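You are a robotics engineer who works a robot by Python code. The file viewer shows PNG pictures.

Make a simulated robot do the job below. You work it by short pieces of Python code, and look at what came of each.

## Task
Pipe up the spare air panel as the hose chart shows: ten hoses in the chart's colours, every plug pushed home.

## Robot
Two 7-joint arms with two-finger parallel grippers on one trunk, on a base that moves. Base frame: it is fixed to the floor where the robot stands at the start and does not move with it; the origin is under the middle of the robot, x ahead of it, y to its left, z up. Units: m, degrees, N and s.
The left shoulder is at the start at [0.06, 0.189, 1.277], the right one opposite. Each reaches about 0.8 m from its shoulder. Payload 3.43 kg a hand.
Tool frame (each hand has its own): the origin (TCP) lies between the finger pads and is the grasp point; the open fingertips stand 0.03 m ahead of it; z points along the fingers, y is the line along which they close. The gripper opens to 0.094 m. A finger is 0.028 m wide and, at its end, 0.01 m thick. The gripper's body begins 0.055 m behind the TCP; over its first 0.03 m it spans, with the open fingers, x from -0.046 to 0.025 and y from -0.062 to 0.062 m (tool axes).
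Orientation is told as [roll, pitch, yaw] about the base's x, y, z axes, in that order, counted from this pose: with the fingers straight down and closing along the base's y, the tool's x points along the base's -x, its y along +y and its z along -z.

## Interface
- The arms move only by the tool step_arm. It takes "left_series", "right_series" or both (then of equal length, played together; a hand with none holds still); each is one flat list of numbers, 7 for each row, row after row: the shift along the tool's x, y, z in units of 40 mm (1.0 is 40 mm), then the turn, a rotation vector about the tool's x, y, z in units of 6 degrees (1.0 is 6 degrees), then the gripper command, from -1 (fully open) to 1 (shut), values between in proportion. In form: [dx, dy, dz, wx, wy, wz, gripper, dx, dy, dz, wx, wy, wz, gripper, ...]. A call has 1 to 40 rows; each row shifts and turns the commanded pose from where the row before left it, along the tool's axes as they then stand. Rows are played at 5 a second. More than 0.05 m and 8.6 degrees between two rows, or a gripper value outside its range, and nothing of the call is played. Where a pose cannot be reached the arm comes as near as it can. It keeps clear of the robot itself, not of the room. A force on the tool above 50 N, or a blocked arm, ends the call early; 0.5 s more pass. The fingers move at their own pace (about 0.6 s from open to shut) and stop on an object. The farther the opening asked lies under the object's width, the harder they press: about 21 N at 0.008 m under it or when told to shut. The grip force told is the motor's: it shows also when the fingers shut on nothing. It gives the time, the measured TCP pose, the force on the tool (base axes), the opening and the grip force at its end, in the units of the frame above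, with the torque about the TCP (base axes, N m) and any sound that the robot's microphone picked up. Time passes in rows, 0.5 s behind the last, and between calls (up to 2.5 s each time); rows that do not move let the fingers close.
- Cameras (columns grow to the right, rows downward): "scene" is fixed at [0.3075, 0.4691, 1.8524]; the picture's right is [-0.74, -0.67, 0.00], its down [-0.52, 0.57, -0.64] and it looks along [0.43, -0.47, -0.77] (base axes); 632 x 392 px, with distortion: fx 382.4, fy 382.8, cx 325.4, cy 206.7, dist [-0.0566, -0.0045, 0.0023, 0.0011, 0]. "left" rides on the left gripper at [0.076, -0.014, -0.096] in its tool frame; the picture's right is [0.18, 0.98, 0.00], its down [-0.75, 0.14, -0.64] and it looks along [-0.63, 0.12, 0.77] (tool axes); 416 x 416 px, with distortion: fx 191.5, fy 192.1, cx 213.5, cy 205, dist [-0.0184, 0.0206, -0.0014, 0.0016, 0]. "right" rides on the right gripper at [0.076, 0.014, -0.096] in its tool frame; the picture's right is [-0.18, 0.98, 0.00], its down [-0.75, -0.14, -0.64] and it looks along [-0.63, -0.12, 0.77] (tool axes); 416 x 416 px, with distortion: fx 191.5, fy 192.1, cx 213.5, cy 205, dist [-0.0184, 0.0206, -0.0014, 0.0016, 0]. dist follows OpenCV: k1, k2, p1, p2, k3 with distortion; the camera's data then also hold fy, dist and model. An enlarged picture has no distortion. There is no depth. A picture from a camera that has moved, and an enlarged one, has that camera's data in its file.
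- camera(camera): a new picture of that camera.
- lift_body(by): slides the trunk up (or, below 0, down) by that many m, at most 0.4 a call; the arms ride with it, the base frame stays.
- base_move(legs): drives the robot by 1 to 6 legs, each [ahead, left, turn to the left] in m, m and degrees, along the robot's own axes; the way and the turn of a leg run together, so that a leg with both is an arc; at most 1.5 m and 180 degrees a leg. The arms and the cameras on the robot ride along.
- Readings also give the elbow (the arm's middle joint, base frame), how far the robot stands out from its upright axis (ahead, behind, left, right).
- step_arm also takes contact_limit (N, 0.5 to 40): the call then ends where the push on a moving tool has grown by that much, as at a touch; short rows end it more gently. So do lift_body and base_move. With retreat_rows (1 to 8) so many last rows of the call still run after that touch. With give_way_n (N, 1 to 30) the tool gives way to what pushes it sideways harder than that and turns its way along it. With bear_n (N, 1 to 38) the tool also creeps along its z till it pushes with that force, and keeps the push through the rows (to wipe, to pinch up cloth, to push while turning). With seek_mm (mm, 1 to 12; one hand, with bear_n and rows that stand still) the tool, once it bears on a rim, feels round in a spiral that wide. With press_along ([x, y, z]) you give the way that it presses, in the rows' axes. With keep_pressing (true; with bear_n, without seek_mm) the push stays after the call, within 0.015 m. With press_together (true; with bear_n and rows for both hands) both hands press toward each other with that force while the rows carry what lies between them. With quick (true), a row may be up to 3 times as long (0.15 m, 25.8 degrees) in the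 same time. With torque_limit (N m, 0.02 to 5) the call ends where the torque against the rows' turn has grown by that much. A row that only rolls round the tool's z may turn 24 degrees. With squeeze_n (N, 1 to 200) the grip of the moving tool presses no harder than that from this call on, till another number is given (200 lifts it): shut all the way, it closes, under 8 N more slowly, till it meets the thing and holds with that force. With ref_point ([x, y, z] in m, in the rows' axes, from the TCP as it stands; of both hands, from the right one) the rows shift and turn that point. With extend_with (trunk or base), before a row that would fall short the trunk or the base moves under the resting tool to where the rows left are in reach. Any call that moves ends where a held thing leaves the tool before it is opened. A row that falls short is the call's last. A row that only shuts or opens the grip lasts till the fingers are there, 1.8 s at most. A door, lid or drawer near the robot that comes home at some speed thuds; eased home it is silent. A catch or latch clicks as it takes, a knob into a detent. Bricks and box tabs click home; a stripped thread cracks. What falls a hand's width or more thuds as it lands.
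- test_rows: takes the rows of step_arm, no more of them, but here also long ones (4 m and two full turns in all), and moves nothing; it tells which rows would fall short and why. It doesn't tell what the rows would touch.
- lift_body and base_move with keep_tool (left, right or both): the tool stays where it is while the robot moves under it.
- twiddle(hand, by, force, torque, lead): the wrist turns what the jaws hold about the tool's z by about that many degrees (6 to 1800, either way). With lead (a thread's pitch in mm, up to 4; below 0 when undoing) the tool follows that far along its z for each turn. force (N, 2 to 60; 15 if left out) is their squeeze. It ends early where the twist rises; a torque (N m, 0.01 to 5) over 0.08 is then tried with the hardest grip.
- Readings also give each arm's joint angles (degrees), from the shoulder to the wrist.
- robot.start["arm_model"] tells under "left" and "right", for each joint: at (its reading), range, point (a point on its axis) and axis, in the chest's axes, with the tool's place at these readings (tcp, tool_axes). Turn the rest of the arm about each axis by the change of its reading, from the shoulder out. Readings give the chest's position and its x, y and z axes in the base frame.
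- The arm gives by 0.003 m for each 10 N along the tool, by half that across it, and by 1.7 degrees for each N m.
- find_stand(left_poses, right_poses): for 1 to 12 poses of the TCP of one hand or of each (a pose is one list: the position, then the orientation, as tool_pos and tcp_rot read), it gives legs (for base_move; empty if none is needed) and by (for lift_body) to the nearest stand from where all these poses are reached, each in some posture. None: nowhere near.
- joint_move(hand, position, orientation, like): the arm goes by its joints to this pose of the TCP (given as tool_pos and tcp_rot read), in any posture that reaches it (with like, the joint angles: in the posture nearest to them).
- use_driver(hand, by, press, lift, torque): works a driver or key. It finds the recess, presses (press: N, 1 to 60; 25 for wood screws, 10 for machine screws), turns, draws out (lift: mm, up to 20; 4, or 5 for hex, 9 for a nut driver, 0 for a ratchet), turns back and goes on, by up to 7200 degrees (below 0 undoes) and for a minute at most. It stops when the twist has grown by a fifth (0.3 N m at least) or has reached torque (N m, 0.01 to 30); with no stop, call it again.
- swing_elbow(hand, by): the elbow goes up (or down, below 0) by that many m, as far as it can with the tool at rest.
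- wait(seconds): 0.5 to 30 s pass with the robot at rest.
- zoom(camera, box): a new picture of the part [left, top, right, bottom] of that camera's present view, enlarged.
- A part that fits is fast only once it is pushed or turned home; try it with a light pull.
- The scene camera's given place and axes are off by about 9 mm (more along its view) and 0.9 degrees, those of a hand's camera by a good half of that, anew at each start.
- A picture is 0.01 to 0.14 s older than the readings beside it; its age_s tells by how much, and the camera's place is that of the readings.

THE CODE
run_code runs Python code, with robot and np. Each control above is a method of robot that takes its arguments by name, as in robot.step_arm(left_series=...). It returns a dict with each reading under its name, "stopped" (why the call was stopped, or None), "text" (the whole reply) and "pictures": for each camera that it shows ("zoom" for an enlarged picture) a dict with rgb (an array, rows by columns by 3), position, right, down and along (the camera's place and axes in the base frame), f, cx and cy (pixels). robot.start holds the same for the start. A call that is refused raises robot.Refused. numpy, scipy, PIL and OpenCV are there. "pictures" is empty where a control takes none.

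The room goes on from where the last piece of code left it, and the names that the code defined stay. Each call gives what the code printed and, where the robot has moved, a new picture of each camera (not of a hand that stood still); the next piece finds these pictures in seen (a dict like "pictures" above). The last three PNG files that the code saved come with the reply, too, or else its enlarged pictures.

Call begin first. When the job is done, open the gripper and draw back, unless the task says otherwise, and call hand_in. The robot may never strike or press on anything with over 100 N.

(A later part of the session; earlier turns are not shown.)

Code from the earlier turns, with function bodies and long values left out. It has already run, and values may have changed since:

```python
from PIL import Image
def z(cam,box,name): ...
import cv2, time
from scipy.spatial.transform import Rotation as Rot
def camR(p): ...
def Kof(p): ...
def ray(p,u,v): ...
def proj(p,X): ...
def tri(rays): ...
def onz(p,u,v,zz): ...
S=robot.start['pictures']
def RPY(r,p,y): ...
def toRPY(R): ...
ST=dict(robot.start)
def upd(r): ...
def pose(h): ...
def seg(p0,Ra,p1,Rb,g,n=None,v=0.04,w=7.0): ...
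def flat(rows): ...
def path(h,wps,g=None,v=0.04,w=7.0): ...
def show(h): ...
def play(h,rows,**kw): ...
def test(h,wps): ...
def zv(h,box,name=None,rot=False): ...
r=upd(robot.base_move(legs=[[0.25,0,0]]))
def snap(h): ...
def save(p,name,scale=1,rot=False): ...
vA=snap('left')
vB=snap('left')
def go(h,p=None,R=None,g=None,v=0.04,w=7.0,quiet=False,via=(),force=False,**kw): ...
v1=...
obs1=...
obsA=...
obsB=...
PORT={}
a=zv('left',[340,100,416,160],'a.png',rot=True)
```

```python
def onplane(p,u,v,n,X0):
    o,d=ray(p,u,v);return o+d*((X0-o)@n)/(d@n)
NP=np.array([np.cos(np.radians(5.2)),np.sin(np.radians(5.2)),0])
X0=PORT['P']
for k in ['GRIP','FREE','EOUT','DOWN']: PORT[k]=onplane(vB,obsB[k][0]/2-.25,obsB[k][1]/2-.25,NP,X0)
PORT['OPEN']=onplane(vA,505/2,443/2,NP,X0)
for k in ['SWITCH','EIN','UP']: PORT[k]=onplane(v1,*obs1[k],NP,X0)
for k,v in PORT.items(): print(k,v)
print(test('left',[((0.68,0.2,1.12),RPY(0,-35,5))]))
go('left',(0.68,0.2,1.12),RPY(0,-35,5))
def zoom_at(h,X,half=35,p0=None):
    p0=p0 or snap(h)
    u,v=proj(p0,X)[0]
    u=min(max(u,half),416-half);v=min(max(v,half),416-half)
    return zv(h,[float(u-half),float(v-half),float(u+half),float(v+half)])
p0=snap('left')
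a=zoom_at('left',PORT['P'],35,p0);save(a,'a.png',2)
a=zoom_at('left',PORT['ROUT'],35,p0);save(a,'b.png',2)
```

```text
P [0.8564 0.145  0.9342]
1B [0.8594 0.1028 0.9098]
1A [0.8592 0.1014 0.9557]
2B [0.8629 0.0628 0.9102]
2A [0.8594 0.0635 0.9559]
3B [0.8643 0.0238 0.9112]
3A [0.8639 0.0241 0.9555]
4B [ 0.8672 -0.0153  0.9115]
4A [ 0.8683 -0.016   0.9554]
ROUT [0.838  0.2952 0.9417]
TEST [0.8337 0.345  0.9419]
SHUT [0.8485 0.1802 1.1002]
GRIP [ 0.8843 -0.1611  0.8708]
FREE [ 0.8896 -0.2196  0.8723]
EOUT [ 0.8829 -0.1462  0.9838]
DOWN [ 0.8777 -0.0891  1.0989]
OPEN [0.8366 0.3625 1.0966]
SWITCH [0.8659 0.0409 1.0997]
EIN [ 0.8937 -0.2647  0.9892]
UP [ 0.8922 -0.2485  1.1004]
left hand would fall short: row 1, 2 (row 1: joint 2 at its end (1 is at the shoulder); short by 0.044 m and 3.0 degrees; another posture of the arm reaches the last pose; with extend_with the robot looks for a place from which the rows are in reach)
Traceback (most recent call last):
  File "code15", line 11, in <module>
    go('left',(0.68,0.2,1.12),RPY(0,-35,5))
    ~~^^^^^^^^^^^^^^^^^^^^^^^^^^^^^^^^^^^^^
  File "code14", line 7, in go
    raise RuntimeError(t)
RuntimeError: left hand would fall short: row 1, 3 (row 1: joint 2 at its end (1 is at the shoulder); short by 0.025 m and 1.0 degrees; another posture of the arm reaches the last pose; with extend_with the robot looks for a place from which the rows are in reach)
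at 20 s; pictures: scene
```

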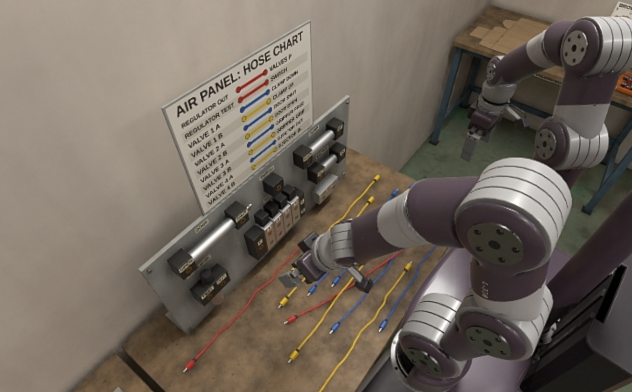

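```python
from scipy.optimize import least_squares
AM=robot.start['arm_model']
def fk(h,q,chest=None,full=False):
    m=AM[h];T=np.eye(4);pts=[]
    for i in range(7):
        a=np.array(m['axis'][i]);a=a/np.linalg.norm(a);c=np.array(m['point'][i])
        pts.append((T@np.r_[c,1])[:3])
        Rm=Rot.from_rotvec(a*np.radians(q[i]-m['at'][i])).as_matrix()
        Ti=np.eye(4);Ti[:3,:3]=Rm;Ti[:3,3]=c-Rm@c
        T=T@Ti
    p=(T@np.r_[m['tcp'],1])[:3];R=T[:3,:3]@np.array(m['tool_axes']).T
    cp,cR=chest if chest is not None else (np.array(ST['chest position']),np.array(ST['chest axes']).T)
    if full: return cp+cR@p,cR@R,[cp+cR@x for x in pts]
    return cp+cR@p,cR@R
for h in('left','right'):
    p,R=fk(h,ST[h+'_joint angles']);print(p,toRPY(R),pose(h)[0],ST[h+'_tcp_rot'])
def ik(h,p,R,q0,chest=None,wq=1e-4):
    rg=np.array(AM[h]['range']);q0=np.clip(np.array(q0,float),rg[:,0]+1.01,rg[:,1]-1.01)
    def f(q):
        pp,RR=fk(h,q,chest)
        return np.r_[(pp-p),0.2*Rot.from_matrix(RR@R.T).as_rotvec(),wq*(q-q0)*0.1]
    s=least_squares(f,q0,bounds=(rg[:,0]+1,rg[:,1]-1))
    return s.x,np.linalg.norm(s.fun[:6])
q,e=ik('left',np.array([0.68,0.2,1.12]),RPY(0,-35,5),[0,0,0,130,0,20,0]);print(q,e)
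print(robot.start['text'][:0])
r=upd(robot.joint_move(hand='left',position=[0.70,0.2,1.15],orientation=[0,-25,5],like=[0,10,5,125,0,20,0]));show('left');print(r['text'])
```

```text
[0.5964 0.2024 1.2   ] [  0.2336 -31.2093  -0.4082] [0.5983 0.2029 1.1986] [0.3, -31.3, -0.4]
[ 0.5104 -0.3599  1.2164] [0.0437 0.0861 0.0028] [ 0.5114 -0.361   1.2148] [0.0, 0.1, 0.0]
[  0.1871  14.4399  19.1091 133.6396   7.3595 -22.2601  -2.8816] 2.920540002626659e-06

left t 22.1 [0.6993, 0.2008, 1.1507] [0.1, -24.7, 5.1] F [0.1, -0.1, -0.6] w 0.0942 gf 0.1 q [0.6, 7.9, 23.0, 118.6, -18.3, 6.2, 22.3] stop None
time: 22.1
left_tool_pos: [0.6993, 0.2008, 1.1507]
left_tcp_rot: [0.1, -24.7, 5.1]
left_force: [0.1, -0.1, -0.6]
left_wrist_torque: [-0.01, -0.05, -0.01]
left_width: 0.0942
left_gripper_force: 0.1
left_joint angles: [0.6, 7.9, 23.0, 118.6, -18.3, 6.2, 22.3]
left_elbow: [0.4452, 0.1898, 1.5529]
right_tool_pos: [0.5116, -0.3613, 1.2144]
right_tcp_rot: [0.1, 0.1, 0.0]
right_force: [0.4, 0.0, -0.2]
right_wrist_torque: [0.0, 0.01, -0.01]
right_width: 0.094
right_gripper_force: 0.1
right_joint angles: [40.9, 1.6, 2.0, 132.3, 0.0, 44.2, -41.0]
right_elbow: [0.3525, -0.2235, 1.5912]
trunk travel left (down, up): [-0.849, 0.141]
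robot x, y, heading: [0.2552, -0.0017, 0.2]
stands out: [0.476, 0.245, 0.263, 0.423]
chest position: [0.2539, 0.0002, 1.2761]
chest axes: [[1.0, 0.0, -0.0007], [0.0, 1.0, 0.0004], [0.0007, -0.0004, 1.0]]
at 22 s; pictures: scene, left
```

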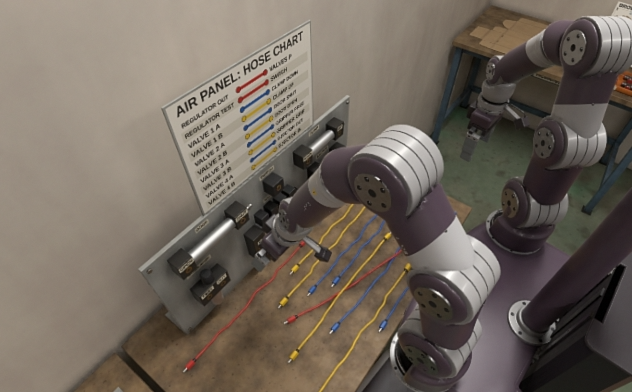

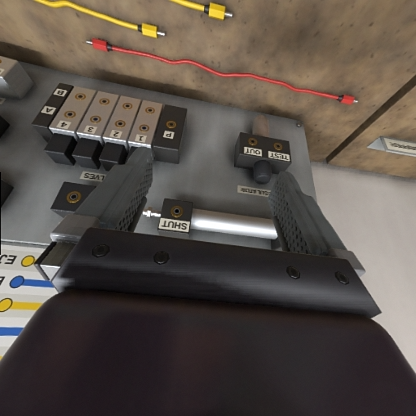

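```python
r=upd(robot.base_move(legs=[[-0.075,0,0]]))
r=upd(robot.lift_body(by=-0.1));show('left');show('right');print(ST['chest position'])
go('left',(0.72,0.2,1.05),RPY(0,-30,5))
def zoom_at(h,X,half=35,p0=None):
    p0=p0 or snap(h)
    u,v=proj(p0,X)[0]
    u=min(max(u,half),416-half);v=min(max(v,half),416-half)
    return zv(h,[float(u-half),float(v-half),float(u+half),float(v+half)])
p0=snap('left')
a=zoom_at('left',PORT['P'],35,p0);save(a,'a.png',2)
b=zoom_at('left',PORT['ROUT'],35,p0);save(b,'b.png',2)
```

```text
left t 25.5 [0.6249, 0.2005, 1.0502] [0.1, -24.8, 5.0] F [0.4, 0.1, -0.9] w 0.0942 gf 0.1 q [0.6, 7.6, 23.3, 118.8, -19.4, 5.8, 23.3] stop None
right t 25.5 [0.4377, -0.3604, 1.1154] [0.0, 0.1, 0.0] F [0.6, 0.2, -0.4] w 0.094 gf 0.1 q [41.0, 1.3, 2.5, 132.2, 0.0, 44.1, -41.0] stop None
[0.1808, -0.0005, 1.1763]
left t 26.5 [0.7236, 0.1984, 1.0492] [0.0, -29.8, 5.2] F [-0.1, 0.3, 0.7] w 0.0942 gf 0.1 q [0.1, 21.3, 19.7, 101.4, -18.2, 8.1, 22.4] stop None
at 26 s; pictures: scene, right, left, a.png, b.png
```

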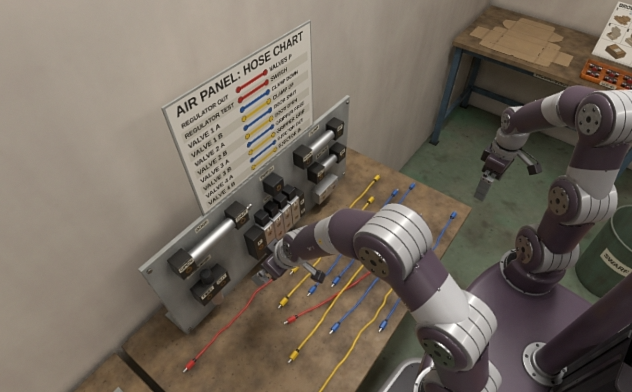

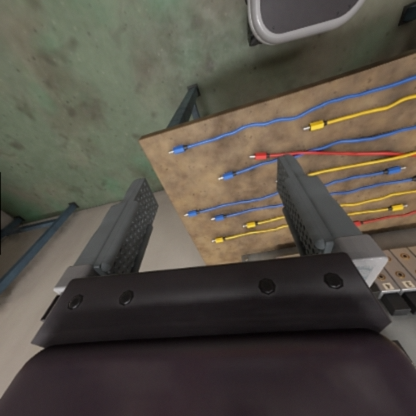

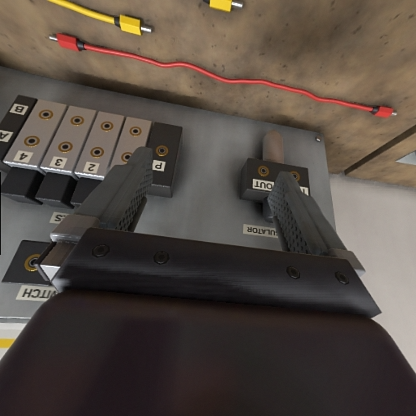

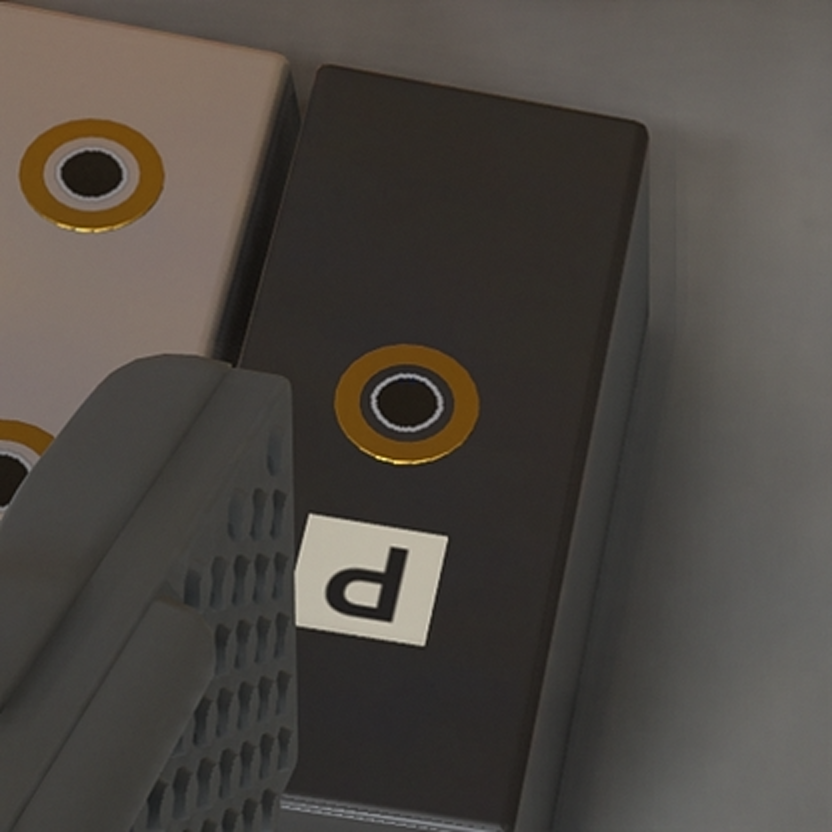

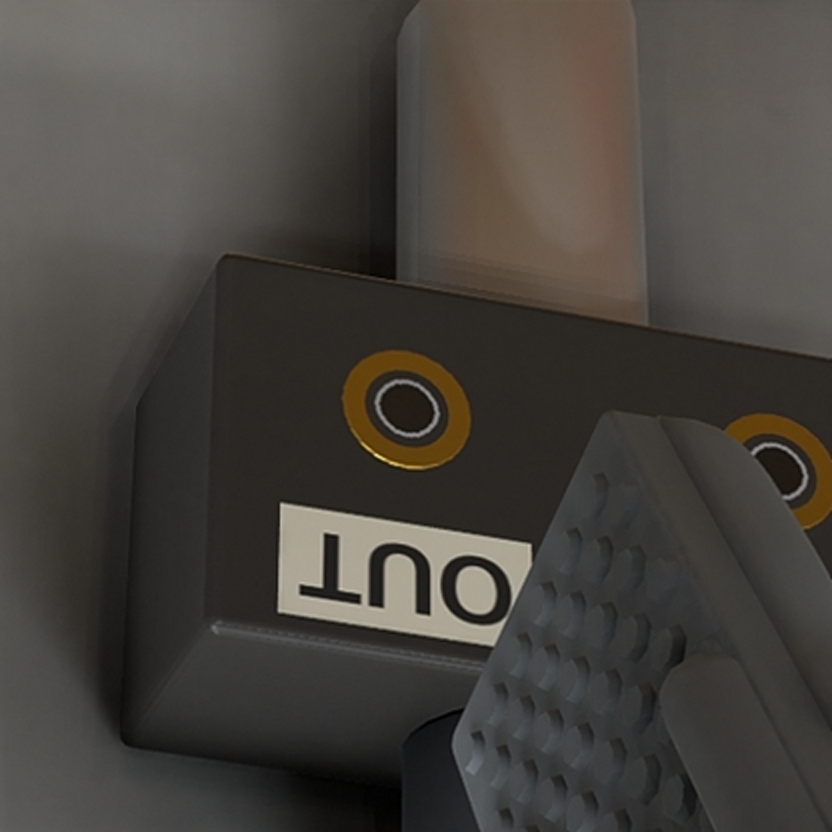

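```python
def rings(p):
    hsv=cv2.cvtColor(p['rgb'],cv2.COLOR_RGB2HSV)
    m=((hsv[...,0]>=12)&(hsv[...,0]<=30)&(hsv[...,1]>150)&(hsv[...,2]>45)).astype(np.uint8)
    m=cv2.morphologyEx(m,cv2.MORPH_CLOSE,np.ones((3,3),np.uint8))
    cs,hi=cv2.findContours(m,cv2.RETR_CCOMP,cv2.CHAIN_APPROX_NONE)
    out=[]
    if hi is None: return out
    for c,hh in zip(cs,hi[0]):
        if hh[3]!=-1 or hh[2]==-1 or len(c)<40: continue
        P=c[:,0,:].astype(float)
        if P.min()<1 or P.max()>414: continue
        (x,y),(a,b),an=cv2.fitEllipse(c)
        t=np.radians(an);Q=(P-[x,y])@np.array([[np.cos(t),-np.sin(t)],[np.sin(t),np.cos(t)]])
        rr=np.hypot(Q[:,0]/(a/2),Q[:,1]/(b/2))
        res=np.std(rr)*(a+b)/4
        if res<0.7 and min(a,b)>12: out.append((x,y,a,b,res))
    return out
print(rings(a),rings(b))
OBS=[];POSEID=[0]
def visible(p0,X):
    u,v=proj(p0,X)[0]
    c=(X-p0['position'])@camR(p0)
    return c[2]>0.05 and 12<u<404 and 12<v<250
def collect(h,names=None,half=38):
    p0=snap(h);POSEID[0]+=1;done={}
    for k,X in PORT.items():
        if names and k not in names: continue
        if k in done or not visible(p0,X): continue
        zp=zoom_at(h,X,half,p0)
        for (x,y,aa,bb,res) in rings(zp):
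            ds={kk:np.linalg.norm(proj(zp,XX)[0]-[x,y]) for kk,XX in PORT.items()}
            kk=min(ds,key=ds.get)
            if ds[kk]<max(aa,bb)*0.9 and kk not in done:
                done[kk]=1
                OBS.append(dict(h=h,pid=POSEID[0],k=kk,uv=(x,y),ab=(aa,bb),cam={q:zp[q] for q in('position','right','down','along','f','cx','cy')},tool=zp['tool']))
    print(h,POSEID[0],list(done))
collect('left')
for p,R in [((0.74,0.30,1.0),RPY(0,-45,5)),((0.72,0.33,1.15),RPY(0,-40,-10)),((0.74,0.12,1.17),RPY(0,-40,15)),((0.76,0.06,1.02),RPY(15,-35,5)),((0.72,0.10,1.0),RPY(-20,-40,-15))]:
    try: go('left',p,R)
    except RuntimeError as e: print(e);continue
    collect('left')
```

```text
[(203.0897216796875, 202.1405487060547, 58.99476623535156, 72.3513412475586, np.float64(0.47240671705761533)), (45.44339370727539, 86.81385040283203, 54.06386184692383, 71.37755584716797, np.float64(0.3607006510997751))] [(202.52365112304688, 204.46875, 55.45290756225586, 67.29109191894531, np.float64(0.5235522945466339))]
left 1 ['P', '1B', '2A', '2B', '3A', '3B', '4A', '4B', 'ROUT']
left t 27.7 [0.7379, 0.2977, 0.9997] [0.1, -45.0, 4.7] F [0.0, 0.1, 0.6] w 0.0942 gf 0.0 q [15.5, 17.9, 45.8, 87.6, -25.7, -17.4, 17.0] stop None
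left 2 ['P', '1B', '1A', 'ROUT', 'TEST']
left t 29.0 [0.7201, 0.3312, 1.154] [0.4, -40.3, -10.0] F [-0.1, 0.4, -0.5] w 0.0942 gf 0.1 q [25.4, 26.4, -7.3, 110.3, -124.4, -26.7, 99.0] stop None
left 3 ['1A', 'P', '1B', '3A', '2A', '3B', '2B', '4A', '4B', 'ROUT', 'TEST', 'OPEN', 'SWITCH']
left hand would fall short: row 4, 5, 6 (row 4: joint 5 at its end (1 is at the shoulder); short by 0.036 m and 4.0 degrees; another posture of the arm reaches the last pose; with extend_with the robot looks for a place from which the rows are in reach)
left hand would fall short: row 4, 5, 6, 7, 8 (row 4: joint 5 at its end (1 is at the shoulder); short by 0.036 m and 3.0 degrees; another posture of the arm reaches the last pose; with extend_with the robot looks for a place from which the rows are in reach)
left t 30.8 [0.7206, 0.1011, 0.996] [-20.1, -39.7, -14.8] F [0.1, -0.5, -0.2] w 0.0942 gf 0.0 q [1.8, 37.8, 11.1, 107.8, -73.0, -31.7, 55.5] stop None
left 4 ['1B', '1A', '2A', '2B', '3B', '3A', '4A', '4B', 'GRIP', 'FREE', 'EIN']
at 31 s; pictures: scene, left, 088_zoom.png, 089_zoom.png, 090_zoom.png
```

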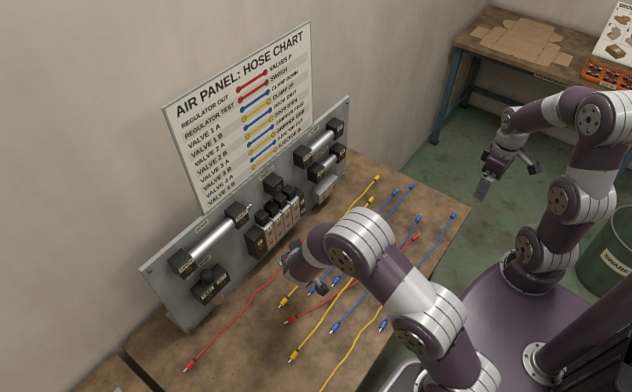

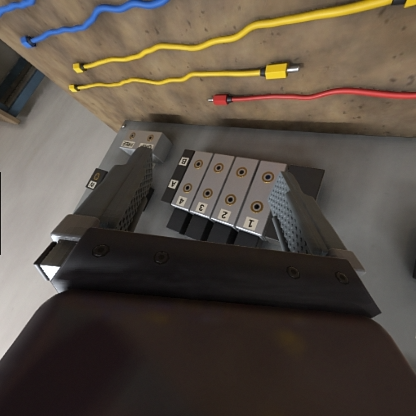

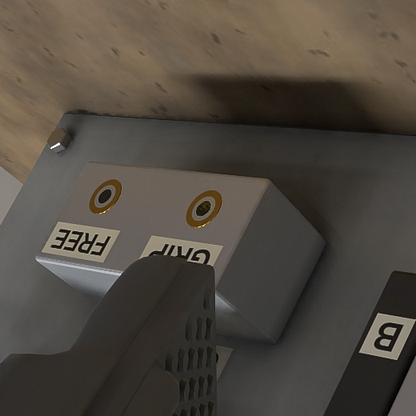

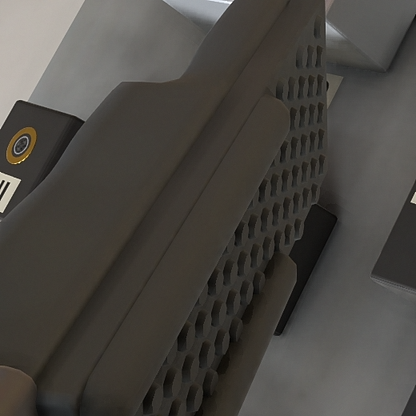

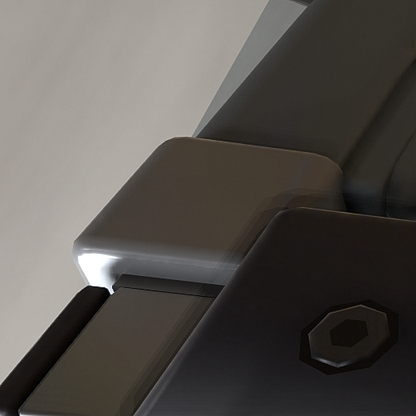

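```python
def jm(h,p,rpy,like=None):
    kw=dict(like=[float(x) for x in like]) if like is not None else {}
    r=upd(robot.joint_move(hand=h,position=[float(x) for x in p],orientation=[float(x) for x in rpy],**kw));show(h);return r
def trygo(h,p,R,**kw):
    try: go(h,p,R,**kw);return True
    except RuntimeError as e: print('NO',str(e)[:150]);return False
for p,R in [((0.72,0.14,1.18),RPY(-20,-35,-10)),((0.70,0.15,1.12),RPY(0,-15,0)),((0.72,0.08,1.12),RPY(0,-15,40)),((0.72,0.18,1.2),RPY(30,-35,30)),((0.72,0.25,1.10),RPY(40,-35,5)),((0.72,0.2,1.20),RPY(0,-35,5)),((0.72,0.2,1.0),RPY(0,-15,-35))]:
    if trygo('left',p,R): collect('left')
```

```text
left t 32.1 [0.7195, 0.1403, 1.1812] [-20.1, -35.2, -10.2] F [0.4, -0.1, -0.5] w 0.0942 gf 0.0 q [6.2, 24.3, -8.6, 108.8, -129.0, -38.5, 120.5] stop None
left 5 ['1A', 'P', '1B', '2A', '3A', '3B', '2B', '4A', '4B', 'FREE', 'GRIP', 'EOUT', 'SWITCH', 'EIN', 'UP']
NO left hand would fall short: row 4, 5 (row 4: joint 5 at its end (1 is at the shoulder); short by 0.01 m and 5.0 degrees; another posture of the arm re
NO left hand would fall short: row 4, 5, 6, 7, 8, 9, 10 (row 4: joint 7 at its end (1 is at the shoulder); short by 0.004 m and 3.0 degrees; another post
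NO left hand would fall short: row 4, 5, 6, 7, 8, 9, 10, 11, 12 (row 4: joint 5 at its end (1 is at the shoulder); short by 0.003 m and 6.0 degrees; anot
NO left hand would fall short: row 4, 5, 6, 7, 8, 9, 10 (row 4: joint 5 at its end (1 is at the shoulder); short by 0.011 m and 6.0 degrees; another post
NO left hand would fall short: row 4, 5 (row 4: joint 5 at its end (1 is at the shoulder); short by 0.003 m and 2.0 degrees; another posture of the arm r
left t 33.6 [0.7146, 0.2016, 0.9994] [-0.3, -15.1, -35.1] F [-1.1, -0.4, 0.7] w 0.0942 gf 0.1 q [5.9, 42.7, -1.9, 100.9, -158.7, -28.7, 121.0] stop None
left 6 ['P', '1B', '3B', '2B', 'ROUT']
at 34 s; pictures: scene, left, 118_zoom.png, 119_zoom.png, 120_zoom.png
```

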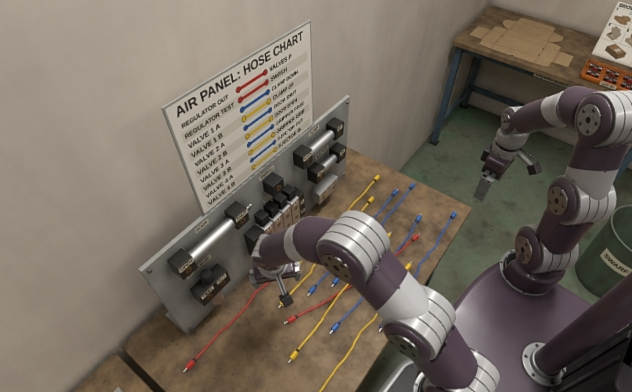

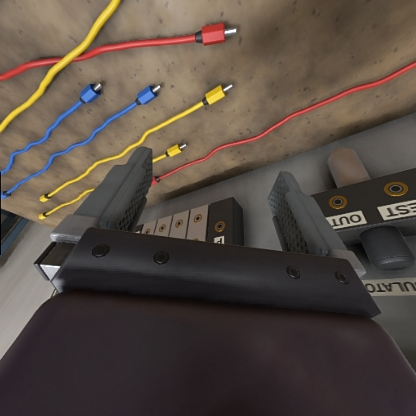

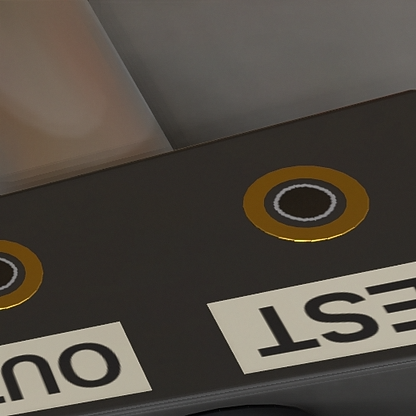

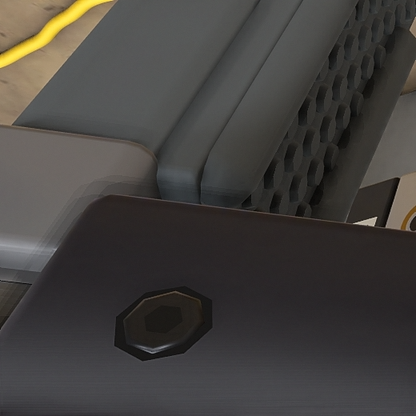

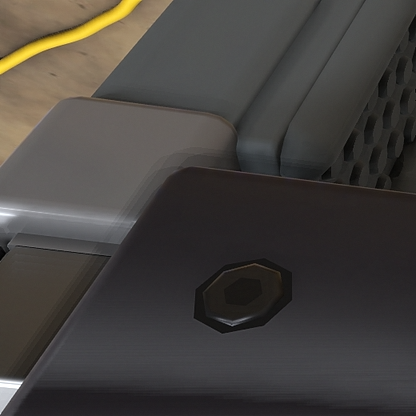

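```python
trygo('left',(0.60,0.25,1.12),RPY(-5,-25,-35))
jm('left',(0.62,0.22,1.15),(0,-10,0),like=[3,15,10,110,0,35,0])
for p,R in [((0.70,0.15,1.12),RPY(0,-15,0)),((0.72,0.10,1.12),RPY(0,-15,40)),((0.73,0.22,1.2),RPY(10,-25,25)),((0.74,0.24,1.22),RPY(0,-30,0))]:
    if trygo('left',p,R): collect('left')
Image.fromarray(np.zeros((4,4,3),np.uint8)).save('a.png')
```

```text
left t 35.1 [0.6008, 0.2507, 1.1217] [-5.0, -25.0, -34.7] F [0.4, 0.2, -0.1] w 0.0942 gf 0.1 q [22.8, 14.6, -1.5, 122.5, -142.5, -41.2, 93.4] stop None
left t 38.2 [0.6199, 0.2192, 1.1493] [0.0, -10.1, 0.2] F [-0.2, 1.0, -0.1] w 0.0942 gf 0.2 q [5.2, 17.9, -10.4, 117.6, 1.4, 44.9, -6.0] stop None
left t 39.5 [0.7002, 0.1494, 1.118] [-0.1, -14.8, 0.1] F [-0.7, -0.4, -0.1] w 0.0942 gf 0.1 q [-5.5, 30.5, -9.1, 104.6, -2.1, 39.3, 7.0] stop None
left 7 ['1A', 'P', '1B', '2B', '4B', 'TEST', 'GRIP', 'FREE', 'EOUT']
left t 41.3 [0.72, 0.1004, 1.1212] [0.3, -15.4, 39.5] F [-0.2, -0.1, -0.7] w 0.0942 gf 0.1 q [-15.6, 37.9, -10.2, 92.1, -16.1, 52.5, 64.3] stop None
left 8 ['P', '1A', '1B', '2A', '2B', '3B', '3A', '4A', '4B', 'TEST', 'ROUT', 'SWITCH']
left t 42.5 [0.7264, 0.2201, 1.2016] [9.7, -24.9, 25.4] F [1.4, -0.1, -0.5] w 0.0942 gf 0.0 q [-4.7, 30.0, -11.8, 93.2, -25.6, 54.3, 44.7] stop None
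left 9 ['P', '1A', '1B', '2A', 'TEST', 'ROUT', 'SHUT', 'OPEN']
left t 43.8 [0.7419, 0.2409, 1.2208] [0.0, -29.9, -0.1] F [-0.1, -0.1, -0.4] w 0.0942 gf 0.1 q [7.5, 24.8, -11.0, 97.8, 6.0, 38.8, -11.3] stop None
left 10 ['1A', 'P', '1B', '2A', '2B', '3B', '3A', '4A', '4B', 'TEST', 'ROUT', 'SHUT', 'OPEN', 'SWITCH']
at 44 s; pictures: scene, left
```

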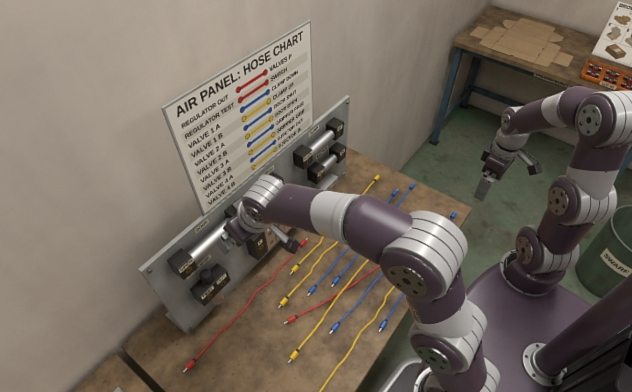

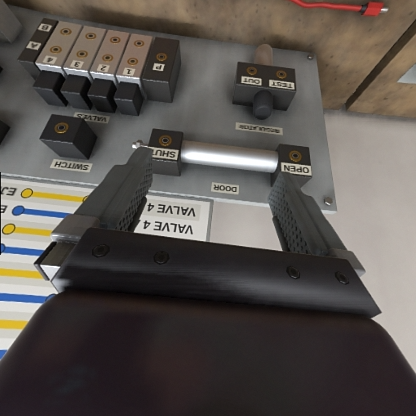

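```python
trygo('left',(0.60,0.35,1.2),RPY(0,-10,10))
for p,R in [((0.62,-0.25,1.15),RPY(0,-15,0)),((0.74,-0.2,1.2),RPY(0,-30,5)),((0.76,-0.12,1.22),RPY(-10,-28,-20)),((0.74,-0.05,1.2),RPY(0,-25,40)),((0.74,0.03,1.12),RPY(0,-20,5)),((0.76,-0.08,1.05),RPY(0,-20,-30)),((0.78,-0.18,1.05),RPY(0,-25,5)),((0.76,-0.22,1.02),RPY(0,-20,35)),((0.78,-0.05,1.0),RPY(0,-25,10))]:
    if trygo('right',p,R): collect('right')
Image.fromarray(np.zeros((4,4,3),np.uint8)).save('a.png')
```

```text
left t 45.3 [0.6077, 0.3459, 1.1973] [-0.3, -11.2, 9.3] F [0.4, -0.1, -0.5] w 0.0942 gf 0.0 q [25.0, 16.4, -8.8, 107.0, 4.1, 54.8, -17.6] stop None
right t 47.6 [0.6185, -0.2517, 1.1457] [0.1, -15.0, 0.0] F [-0.3, -1.1, 0.6] w 0.094 gf 0.1 q [10.9, 11.2, -0.3, 116.2, 4.5, 38.2, -14.0] stop None
right 11 ['3A', '2A', '1A', '3B', '2B', '1B', '4A', '4B', 'FREE', 'GRIP', 'EOUT', 'EIN']
right t 49.0 [0.7416, -0.1998, 1.2068] [-0.1, -29.9, 5.0] F [1.1, 0.5, -0.7] w 0.094 gf 0.0 q [2.9, 21.3, -4.0, 97.0, 6.6, 36.2, -12.0] stop None
right 12 ['2A', '1A', '2B', '1B', '4A', '3A', '4B', '3B', 'FREE', 'GRIP', 'EOUT', 'SWITCH', 'EIN', 'UP']
NO right hand would fall short: row 5 (row 5: joint 6 at its end (1 is at the shoulder); short by 0.012 m and 5.0 degrees; another posture of the arm rea
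right t 50.8 [0.7368, -0.0496, 1.2003] [0.0, -25.1, 40.0] F [0.4, -0.3, -0.4] w 0.094 gf 0.0 q [-10.9, 28.4, -4.6, 86.3, 15.9, 48.6, -37.4] stop None
right 13 ['1A', 'P', '2A', '1B', '3A', '2B', '3B', '4A', '4B', 'TEST', 'ROUT', 'GRIP', 'FREE', 'EOUT', 'DOWN', 'SWITCH']
right t 53.0 [0.7434, 0.0309, 1.1203] [-0.1, -20.1, 5.1] F [0.2, -0.1, -0.7] w 0.094 gf 0.0 q [-26.2, 39.3, -2.2, 79.6, -10.2, 44.9, 27.2] stop None
right 14 ['1A', 'P', '1B', '3A', '2A', '3B', '2B', '4A', '4B', 'ROUT', 'FREE', 'GRIP', 'EOUT', 'SWITCH', 'EIN']
right t 54.8 [0.7583, -0.0803, 1.0474] [-0.2, -19.7, -30.2] F [-0.4, -0.6, -1.1] w 0.094 gf 0.1 q [-17.4, 42.1, 3.5, 82.1, -22.5, 41.0, 63.3] stop None
right 15 ['2B', '3B', '3A', '4B', '4A', 'FREE', 'GRIP', 'EOUT', 'EIN']
right t 57.1 [0.7777, -0.1796, 1.0507] [0.2, -25.4, 4.9] F [0.9, 0.9, -0.3] w 0.094 gf 0.3 q [0.0, 37.2, 5.2, 90.6, 6.3, 21.7, -10.3] stop None
right 16 ['3B', '2B', '3A', '4A', '4B', 'GRIP', 'FREE', 'EOUT']
right t 58.6 [0.7639, -0.2223, 1.0203] [-0.1, -19.8, 35.5] F [-0.1, -0.1, 0.2] w 0.094 gf 0.2 q [8.8, 41.7, 6.9, 83.9, 24.2, 35.1, -62.7] stop None
right 17 ['P', 'GRIP', 'FREE', 'EOUT']
right t 60.6 [0.7794, -0.0452, 0.9969] [0.1, -25.2, 9.6] F [0.5, -0.1, 0.2] w 0.094 gf 0.1 q [-15.7, 45.2, 7.0, 84.5, -8.2, 18.3, 13.4] stop None
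right 18 ['1A', 'P', '1B', '3B', '3A', '4B', '4A', 'GRIP', 'FREE']
at 61 s; pictures: scene, right, left
```

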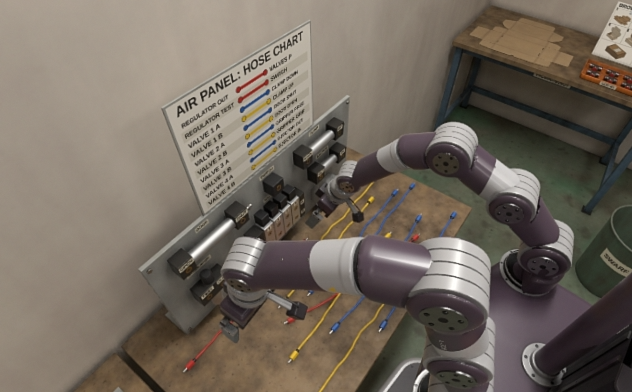

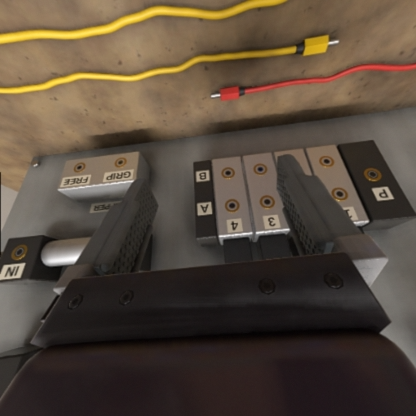

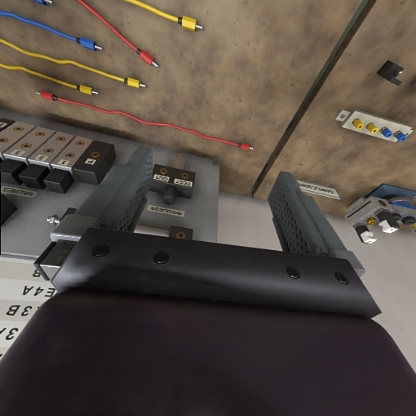

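```python
for p,R in [((0.76,-0.15,1.2),RPY(0,-35,5)),((0.76,-0.28,1.24),RPY(0,-33,15)),((0.79,-0.2,1.25),RPY(0,-30,-5))]:
    if trygo('right',p,R): collect('right')
trygo('right',(0.60,-0.30,1.15),RPY(0,-15,0))
names=list(PORT)
def camfix(cam,tool,x):
    # x: 3 translation (tool axes), 3 rotvec (tool axes)
    Rt=tool[1];dR=Rt@Rot.from_rotvec(x[3:6]).as_matrix()@Rt.T
    c=dict(cam);c['position']=np.array(cam['position'])+Rt@x[:3]
    for k in('right','down','along'): c[k]=dR@np.array(cam[k])
    return c
def pj(c,X):
    v=(X-c['position'])@camR(c);return np.array([c['f']*v[0]/v[2]+c['cx'],c['f']*v[1]/v[2]+c['cy']]),v[2]
pids=sorted({o['pid'] for o in OBS})
def resid(x,per=True,sp=0.0007,sr=0.001):
    P=x[:60].reshape(20,3);C={'left':x[60:66],'right':x[66:72]};D=x[72:].reshape(-1,6)
    out=[]
    for o in OBS:
        c=camfix(o['cam'],o['tool'],C[o['h']]+(D[pids.index(o['pid'])] if per else 0))
        uv,dep=pj(c,P[names.index(o['k'])])
        out+=list((uv-o['uv'])*dep/c['f']/0.00015)
    return np.r_[out,(D[:,:3]/sp).ravel(),(D[:,3:]/sr).ravel(),x[60:63]/0.005,x[66:69]/0.005,x[63:66]/0.01,x[69:72]/0.01]
x0=np.r_[np.array([PORT[k] for k in names]).ravel(),np.zeros(12+6*len(pids))]
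s=least_squares(resid,x0,loss='soft_l1',x_scale=0.001)
P=s.x[:60].reshape(20,3)
for k,X in zip(names,P): print(k,X,sum(o['k']==k for o in OBS))
print(s.x[60:66],s.x[66:72]);print(s.x[72:].reshape(-1,6)*1000);print(np.std(s.fun[:2*len(OBS)])*0.15)
Image.fromarray(np.zeros((4,4,3),np.uint8)).save('a.png')
```

```text
right t 62.4 [0.7644, -0.1548, 1.2025] [0.0, -34.8, 5.1] F [0.2, 0.1, -0.6] w 0.094 gf 0.0 q [-3.3, 20.7, 1.3, 93.7, 2.1, 29.4, -3.3] stop None
right 19 ['2A', '1A', '1B', '3A', '3B', '2B', '4A', '4B', 'GRIP', 'FREE', 'EOUT', 'DOWN', 'SWITCH', 'EIN', 'UP']
right t 64.2 [0.7579, -0.2806, 1.2381] [0.0, -33.0, 15.0] F [-0.5, 0.4, -0.5] w 0.094 gf 0.0 q [16.3, 23.8, -1.4, 84.1, 22.8, 46.8, -43.1] stop None
right 20 ['3A', '2A', '1A', '3B', '2B', '1B', '4A', '4B', 'FREE', 'GRIP', 'EOUT', 'DOWN', 'SWITCH', 'EIN', 'UP']
right t 65.5 [0.7897, -0.1957, 1.2513] [-0.4, -30.0, -4.7] F [0.1, -1.0, -0.3] w 0.094 gf 0.0 q [-0.3, 28.6, -4.0, 76.1, -3.8, 49.3, 6.9] stop None
right 21 ['EOUT', 'FREE', 'GRIP', 'DOWN', 'EIN', 'UP']
right t 67.1 [0.5999, -0.2988, 1.1529] [0.5, -15.1, 0.0] F [-0.2, 0.6, 1.0] w 0.094 gf 0.1 q [20.2, 5.4, 7.9, 112.6, 8.7, 40.3, -26.1] stop None
P [0.8528 0.1427 0.935 ] 13
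1B [0.8569 0.0999 0.9099] 17
1A [0.8568 0.0999 0.9549] 15
2B [0.8606 0.0601 0.9099] 16
2A [0.8606 0.0601 0.9549] 13
3B [0.8644 0.0203 0.9099] 16
3A [0.8644 0.0203 0.9548] 15
4B [ 0.8682 -0.0195  0.9099] 16
4A [ 0.8682 -0.0195  0.9548] 15
ROUT [0.8386 0.294  0.94  ] 9
TEST [0.8339 0.3437 0.9401] 7
SHUT [0.8501 0.1793 1.0993] 2
GRIP [ 0.8819 -0.1637  0.8719] 14
FREE [ 0.8875 -0.2233  0.8719] 14
EOUT [ 0.8806 -0.1488  0.9849] 12
DOWN [ 0.8749 -0.0892  1.0998] 4
OPEN [0.8325 0.3586 1.1   ] 3
SWITCH [0.8626 0.0401 1.0999] 9
EIN [ 0.8918 -0.268   0.985 ] 9
UP [ 0.8899 -0.2482  1.0998] 5
[-0.0006  0.0003 -0.0024  0.0052  0.0047  0.0001] [ 0.0017  0.0021  0.0058  0.0052  0.0001 -0.0005]
[[ 0.391   0.3514  0.2645 -0.0283  0.5014  0.143 ]
 [-0.1704  0.4742 -0.283   0.0914 -0.0717 -0.2693]
 [-0.7833 -0.0288 -0.2239  0.9895 -0.0255  0.3157]
 [ 0.1263  0.0541 -0.0543 -0.5796  0.4304  0.1944]
 [-0.1741  0.7692  0.4873 -1.0095 -0.492  -0.8381]
 [ 0.6286 -0.8557 -0.4184  0.2611  0.1509  0.6415]
 [ 0.3682  0.0992 -0.2447 -0.4259 -0.0274  0.0421]
 [-1.0242  0.1397  0.2498  0.0764 -0.305   0.1919]
 [-0.7029 -0.6442 -0.4031  0.5212 -0.0228  0.2742]
 [ 1.9696 -0.6187  0.8674  0.0933 -0.0697 -1.1869]
 [-0.0124 -0.2467 -0.0975  0.2603  0.2451  0.0334]
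 [-0.462  -0.3733  1.0393  1.099  -1.7461 -0.7475]
 [ 0.5659  1.0002 -0.7534 -1.0002  0.8766 -0.7377]
 [-0.0332 -0.897  -0.1565  0.4104  0.0914  1.5067]
 [-0.0736  0.2421  0.117  -0.3369  0.1391  0.2094]
 [-0.5192  0.9492 -0.1188 -0.0366  0.0216  0.3145]
 [ 1.0087 -0.5996  0.6539  0.0167  0.4332  0.2201]
 [-0.0898 -0.0539 -0.3703 -0.0098 -0.0296  0.8574]
 [-0.8443 -0.3508  0.6239 -0.0754 -0.2391 -0.0315]
 [ 0.5567  1.4066  0.1378  0.0024 -0.8269 -0.7017]
 [ 0.1332 -0.0182 -0.6971 -0.2     0.2281 -0.4963]]
0.029664915935398946
at 67 s; pictures: scene, right
```

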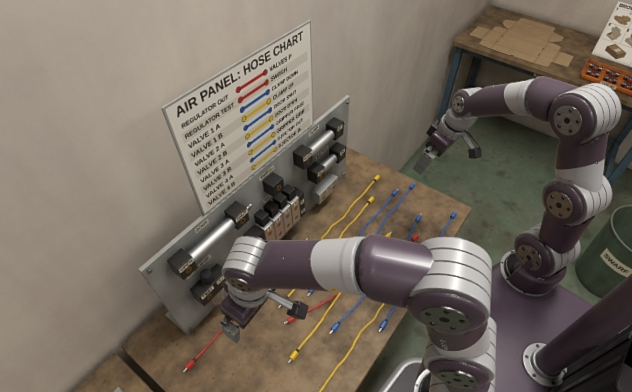

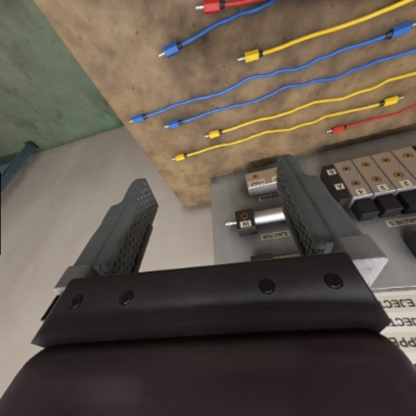

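```python
for k,X in zip(names,P): PORT[k]=X.copy()
CAL={'left':s.x[60:66].copy(),'right':s.x[66:72].copy()}
ys=np.array([PORT[k][1] for k in names]);xs=np.array([PORT[k][0] for k in names])
co=np.polyfit(ys,xs,1);YAW=np.degrees(np.arctan(-co[0]));print(YAW,(xs-np.polyval(co,ys))*1000)
for k in names: PORT[k][0]=np.polyval(co,PORT[k][1]);PORT[k][2]=round(PORT[k][2],3)
PORT['SHUT'][2]=1.1
NP=np.array([np.cos(np.radians(YAW)),np.sin(np.radians(YAW)),0]);LP=np.array([-NP[1],NP[0],0]);UZ=np.array([0,0,1.])
def fix(p): return camfix(p,p['tool'],CAL[p['hand']])
def snapf(h): return fix(snap(h))
def zat(h,X,half=35,p0=None):
    p0=p0 or snapf(h)
    return fix(zoom_at(h,np.array(X),half,p0))
px={'R1':((189,366),(303,243)),'Y1':((294,269),(376,180)),'Y2':((283,301),(370,201)),'B1':((312,290),(395,192)),'B2':((336,280),(412,186)),'R2':((290,320),(415,238)),'Y3':((294,355),(387,236)),'B3':((335,327),(418,219)),'Y4':((318,398),(408,266)),'B4':((382,324),(453,215))}
PL={}
for k,(l,r) in px.items():
    PL[k+'l']=onz(S['scene'],*l,0.808);PL[k+'r']=onz(S['scene'],*r,0.808)
    print(k,PL[k+'l'],PL[k+'r'],np.linalg.norm(PL[k+'l']-PL[k+'r']))
trygo('left',(0.62,0.25,1.0),RPY(0,-8,10));trygo('right',(0.62,-0.32,1.0),RPY(0,-8,0))
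pl=snapf('left');pr=snapf('right')
def mark(p,pts,name,sc=2):
    im=cv2.resize(p['rgb'],None,fx=sc,fy=sc,interpolation=cv2.INTER_CUBIC)
    for k,X in pts.items():
        if (np.array(X)-p['position'])@p['along']<0.02: continue
        u,v=(proj(p,X)[0]+0.5)*sc-0.5
        if abs(u)>3000 or abs(v)>3000: continue
        cv2.circle(im,(int(round(u)),int(round(v))),3,(0,255,0),1);cv2.putText(im,k,(int(u)+4,int(v)-4),0,0.4,(255,255,255),1)
    Image.fromarray(im).save(name)
mark(pl,PL,'a.png');mark(pr,PL,'b.png')
```

```text
5.399248566737665 [-0.0788 -0.1085 -0.1251 -0.1061 -0.1054 -0.0835 -0.0913 -0.0544 -0.0744 -0.0261  0.0032  0.6336 -0.0005 -0.0194  0.1333  0.0888 -0.0409 -0.019
  0.0685  0.0062]
R1 [0.7891 0.4803 0.808 ] [ 0.839  -0.0092  0.808 ] 0.4920270339995608
Y1 [0.7916 0.08   0.808 ] [ 0.8344 -0.3986  0.808 ] 0.48052706594151523
Y2 [0.739  0.1785 0.808 ] [ 0.7872 -0.3009  0.808 ] 0.4818849610314627
B1 [0.7001 0.0948 0.808 ] [ 0.7458 -0.3971  0.808 ] 0.4940081058441037
B2 [0.6687 0.0209 0.808 ] [ 0.7162 -0.4644  0.808 ] 0.48761388743427
R2 [0.6817 0.206  0.808 ] [ 0.5763 -0.2735  0.808 ] 0.4910021941428725
Y3 [0.603  0.2688 0.808 ] [ 0.6506 -0.2174  0.808 ] 0.4885135051881319
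B3 [0.5728 0.1352 0.808 ] [ 0.6133 -0.3479  0.808 ] 0.4848244183428987
Y4 [0.4814 0.3049 0.808 ] [ 0.5326 -0.1684  0.808 ] 0.4760670125805699
B4 [0.4793 0.0392 0.808 ] [ 0.5315 -0.4458  0.808 ] 0.487842466735145
left t 68.7 [0.6175, 0.2501, 0.999] [0.3, -7.7, 10.1] F [0.4, 0.0, -0.4] w 0.0942 gf 0.1 q [9.2, 28.4, 6.9, 116.4, -1.1, 20.5, 1.9] stop None
right t 70.0 [0.6226, -0.3217, 1.0022] [0.1, -8.1, -0.5] F [-0.2, 0.6, 0.0] w 0.094 gf 0.1 q [20.8, 25.3, 16.9, 105.0, 6.9, 25.4, -26.5] stop None
at 70 s; pictures: scene, right, left, a.png, b.png
```

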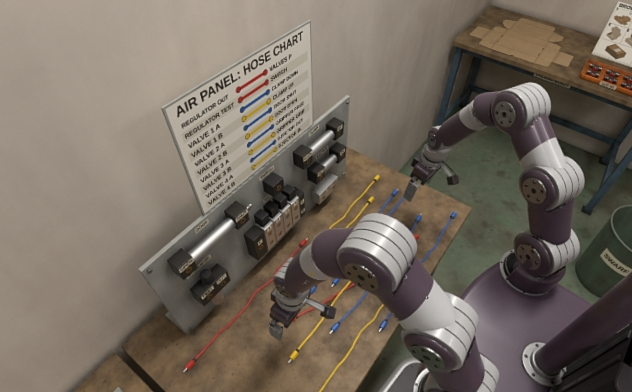

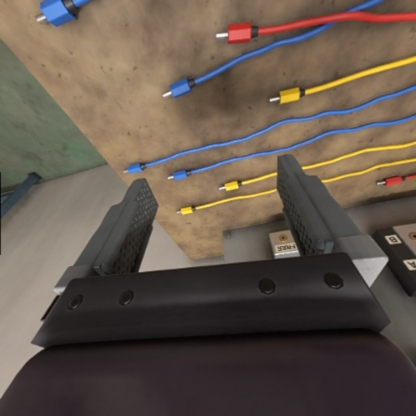

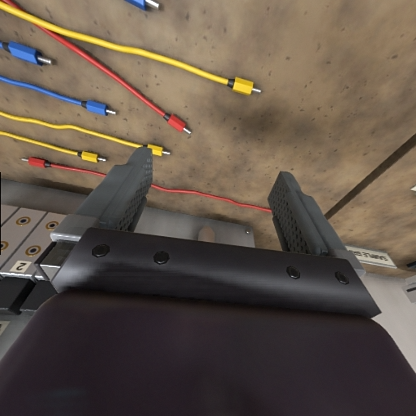

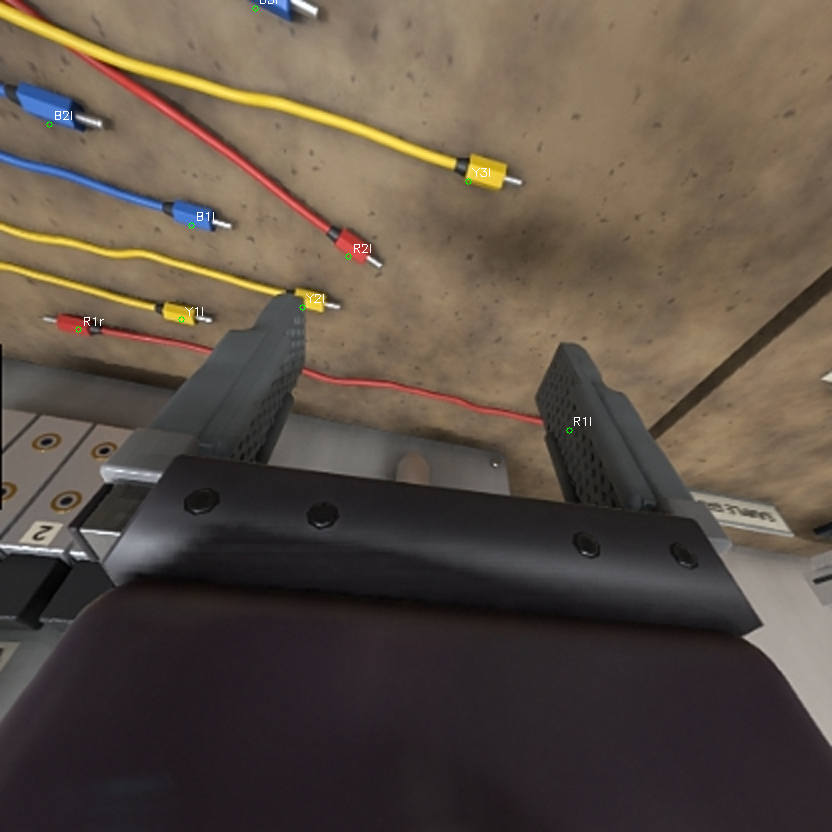

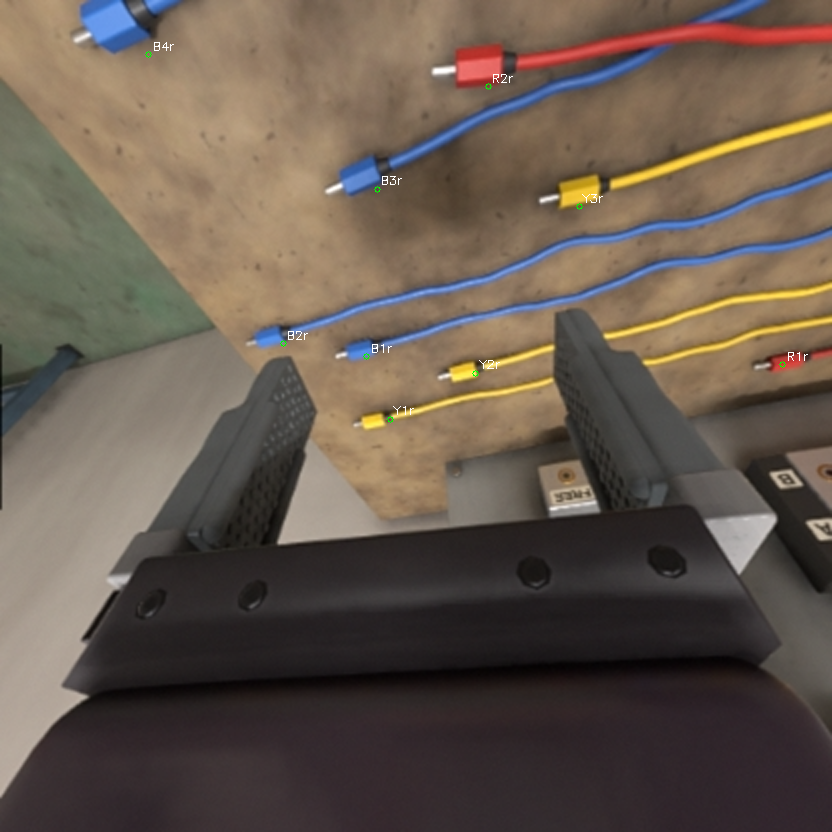

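```python
def cmask(rgb,col):
    hsv=cv2.cvtColor(rgb,cv2.COLOR_RGB2HSV);H,Sa,V=[hsv[...,i].astype(int) for i in range(3)]
    if col=='Y': m=(H>=19)&(H<=33)&(Sa>165)&(V>55)
    if col=='R': m=((H<=6)|(H>=172))&(Sa>140)&(V>40)
    if col=='B': m=(H>=100)&(H<=120)&(Sa>110)&(V>40)
    return m.astype(np.uint8)
def bodymask(p,col,X):
    m=cmask(p['rgb'],col)
    r=max(1,int(0.0042*p['f']/np.dot(X-p['position'],p['along'])))
    m=cv2.morphologyEx(m,cv2.MORPH_CLOSE,np.ones((3,3),np.uint8))
    core=cv2.erode(m,cv2.getStructuringElement(cv2.MORPH_ELLIPSE,(2*r+1,2*r+1)),borderValue=0)
    if core.sum()==0: return None
    yy,xx=np.nonzero(core);uv=proj(p,X)[0];i=np.argmin((xx-uv[0])**2+(yy-uv[1])**2)
    n,lab=cv2.connectedComponents(m,connectivity=4)
    return (lab==lab[yy[i],xx[i]]).astype(np.uint8)
def outline(m):
    cs,_=cv2.findContours(m,cv2.RETR_EXTERNAL,cv2.CHAIN_APPROX_NONE)
    c=max(cs,key=len)[:,0,:].astype(float);return c[::max(1,len(c)//150)]
def prism(c,a,roll,L,AF):
    a=a/np.linalg.norm(a);e1=np.cross(UZ,a);e1/=np.linalg.norm(e1);e2=np.cross(a,e1)
    t=roll+np.arange(6)*np.pi/3;ring=(np.outer(np.cos(t),e1)+np.outer(np.sin(t),e2))*AF/np.sqrt(3)
    return np.r_[c+ring+a*L/2,c+ring-a*L/2]
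def pjs(c,X):
    v=(X-c['position'])@camR(c);return np.c_[c['f']*v[:,0]/v[:,2]+c['cx'],c['f']*v[:,1]/v[:,2]+c['cy']]
from scipy.spatial import ConvexHull
def sdist(uv,pts):
    eq=ConvexHull(uv).equations
    return (pts@eq[:,:2].T+eq[:,2]).max(1)+0.5
def adir(yaw,pit=0): return np.array([np.cos(yaw)*np.cos(pit),np.sin(yaw)*np.cos(pit),np.sin(pit)])
DATA={}
ks=['Y3l','R2l','B1l','Y1l']
for pp,R in [(None,None),((0.62,0.22,0.95),RPY(0,-5,70)),((0.66,0.25,0.95),RPY(0,-5,-40))]:
    if pp is not None and not trygo('left',pp,R): continue
    p0=snapf('left')
    for k in ks:
        if not visible(p0,PL[k]): continue
        zp=zat('left',PL[k],40,p0);m=bodymask(zp,k[0],PL[k])
        if m is not None: DATA.setdefault(k,[]).append((zp,m))
tiles=[]
for k in DATA:
    row=[]
    for zp,m in DATA[k]:
        im=zp['rgb'].copy();im[cv2.morphologyEx(m,cv2.MORPH_GRADIENT,np.ones((3,3),np.uint8))>0]=(0,255,0);row.append(im)
    while len(row)<3: row.append(row[0]*0)
    tiles.append(np.hstack(row))
Image.fromarray(cv2.resize(np.vstack(tiles),None,fx=0.7,fy=0.7,interpolation=cv2.INTER_AREA)).save('a.png')
```

```text
left t 72.2 [0.6225, 0.22, 0.949] [0.3, -5.1, 70.4] F [0.0, 0.4, -0.2] w 0.0942 gf 0.1 q [2.1, 35.7, 11.4, 108.4, -12.2, 23.1, 79.4] stop None
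left t 75.7 [0.6622, 0.2514, 0.9516] [-0.4, -5.2, -40.5] F [0.2, 0.0, 0.4] w 0.0942 gf 0.0 q [10.4, 40.2, 9.6, 99.8, 9.3, 27.6, -59.0] stop None
at 76 s; pictures: scene, left, a.png
```

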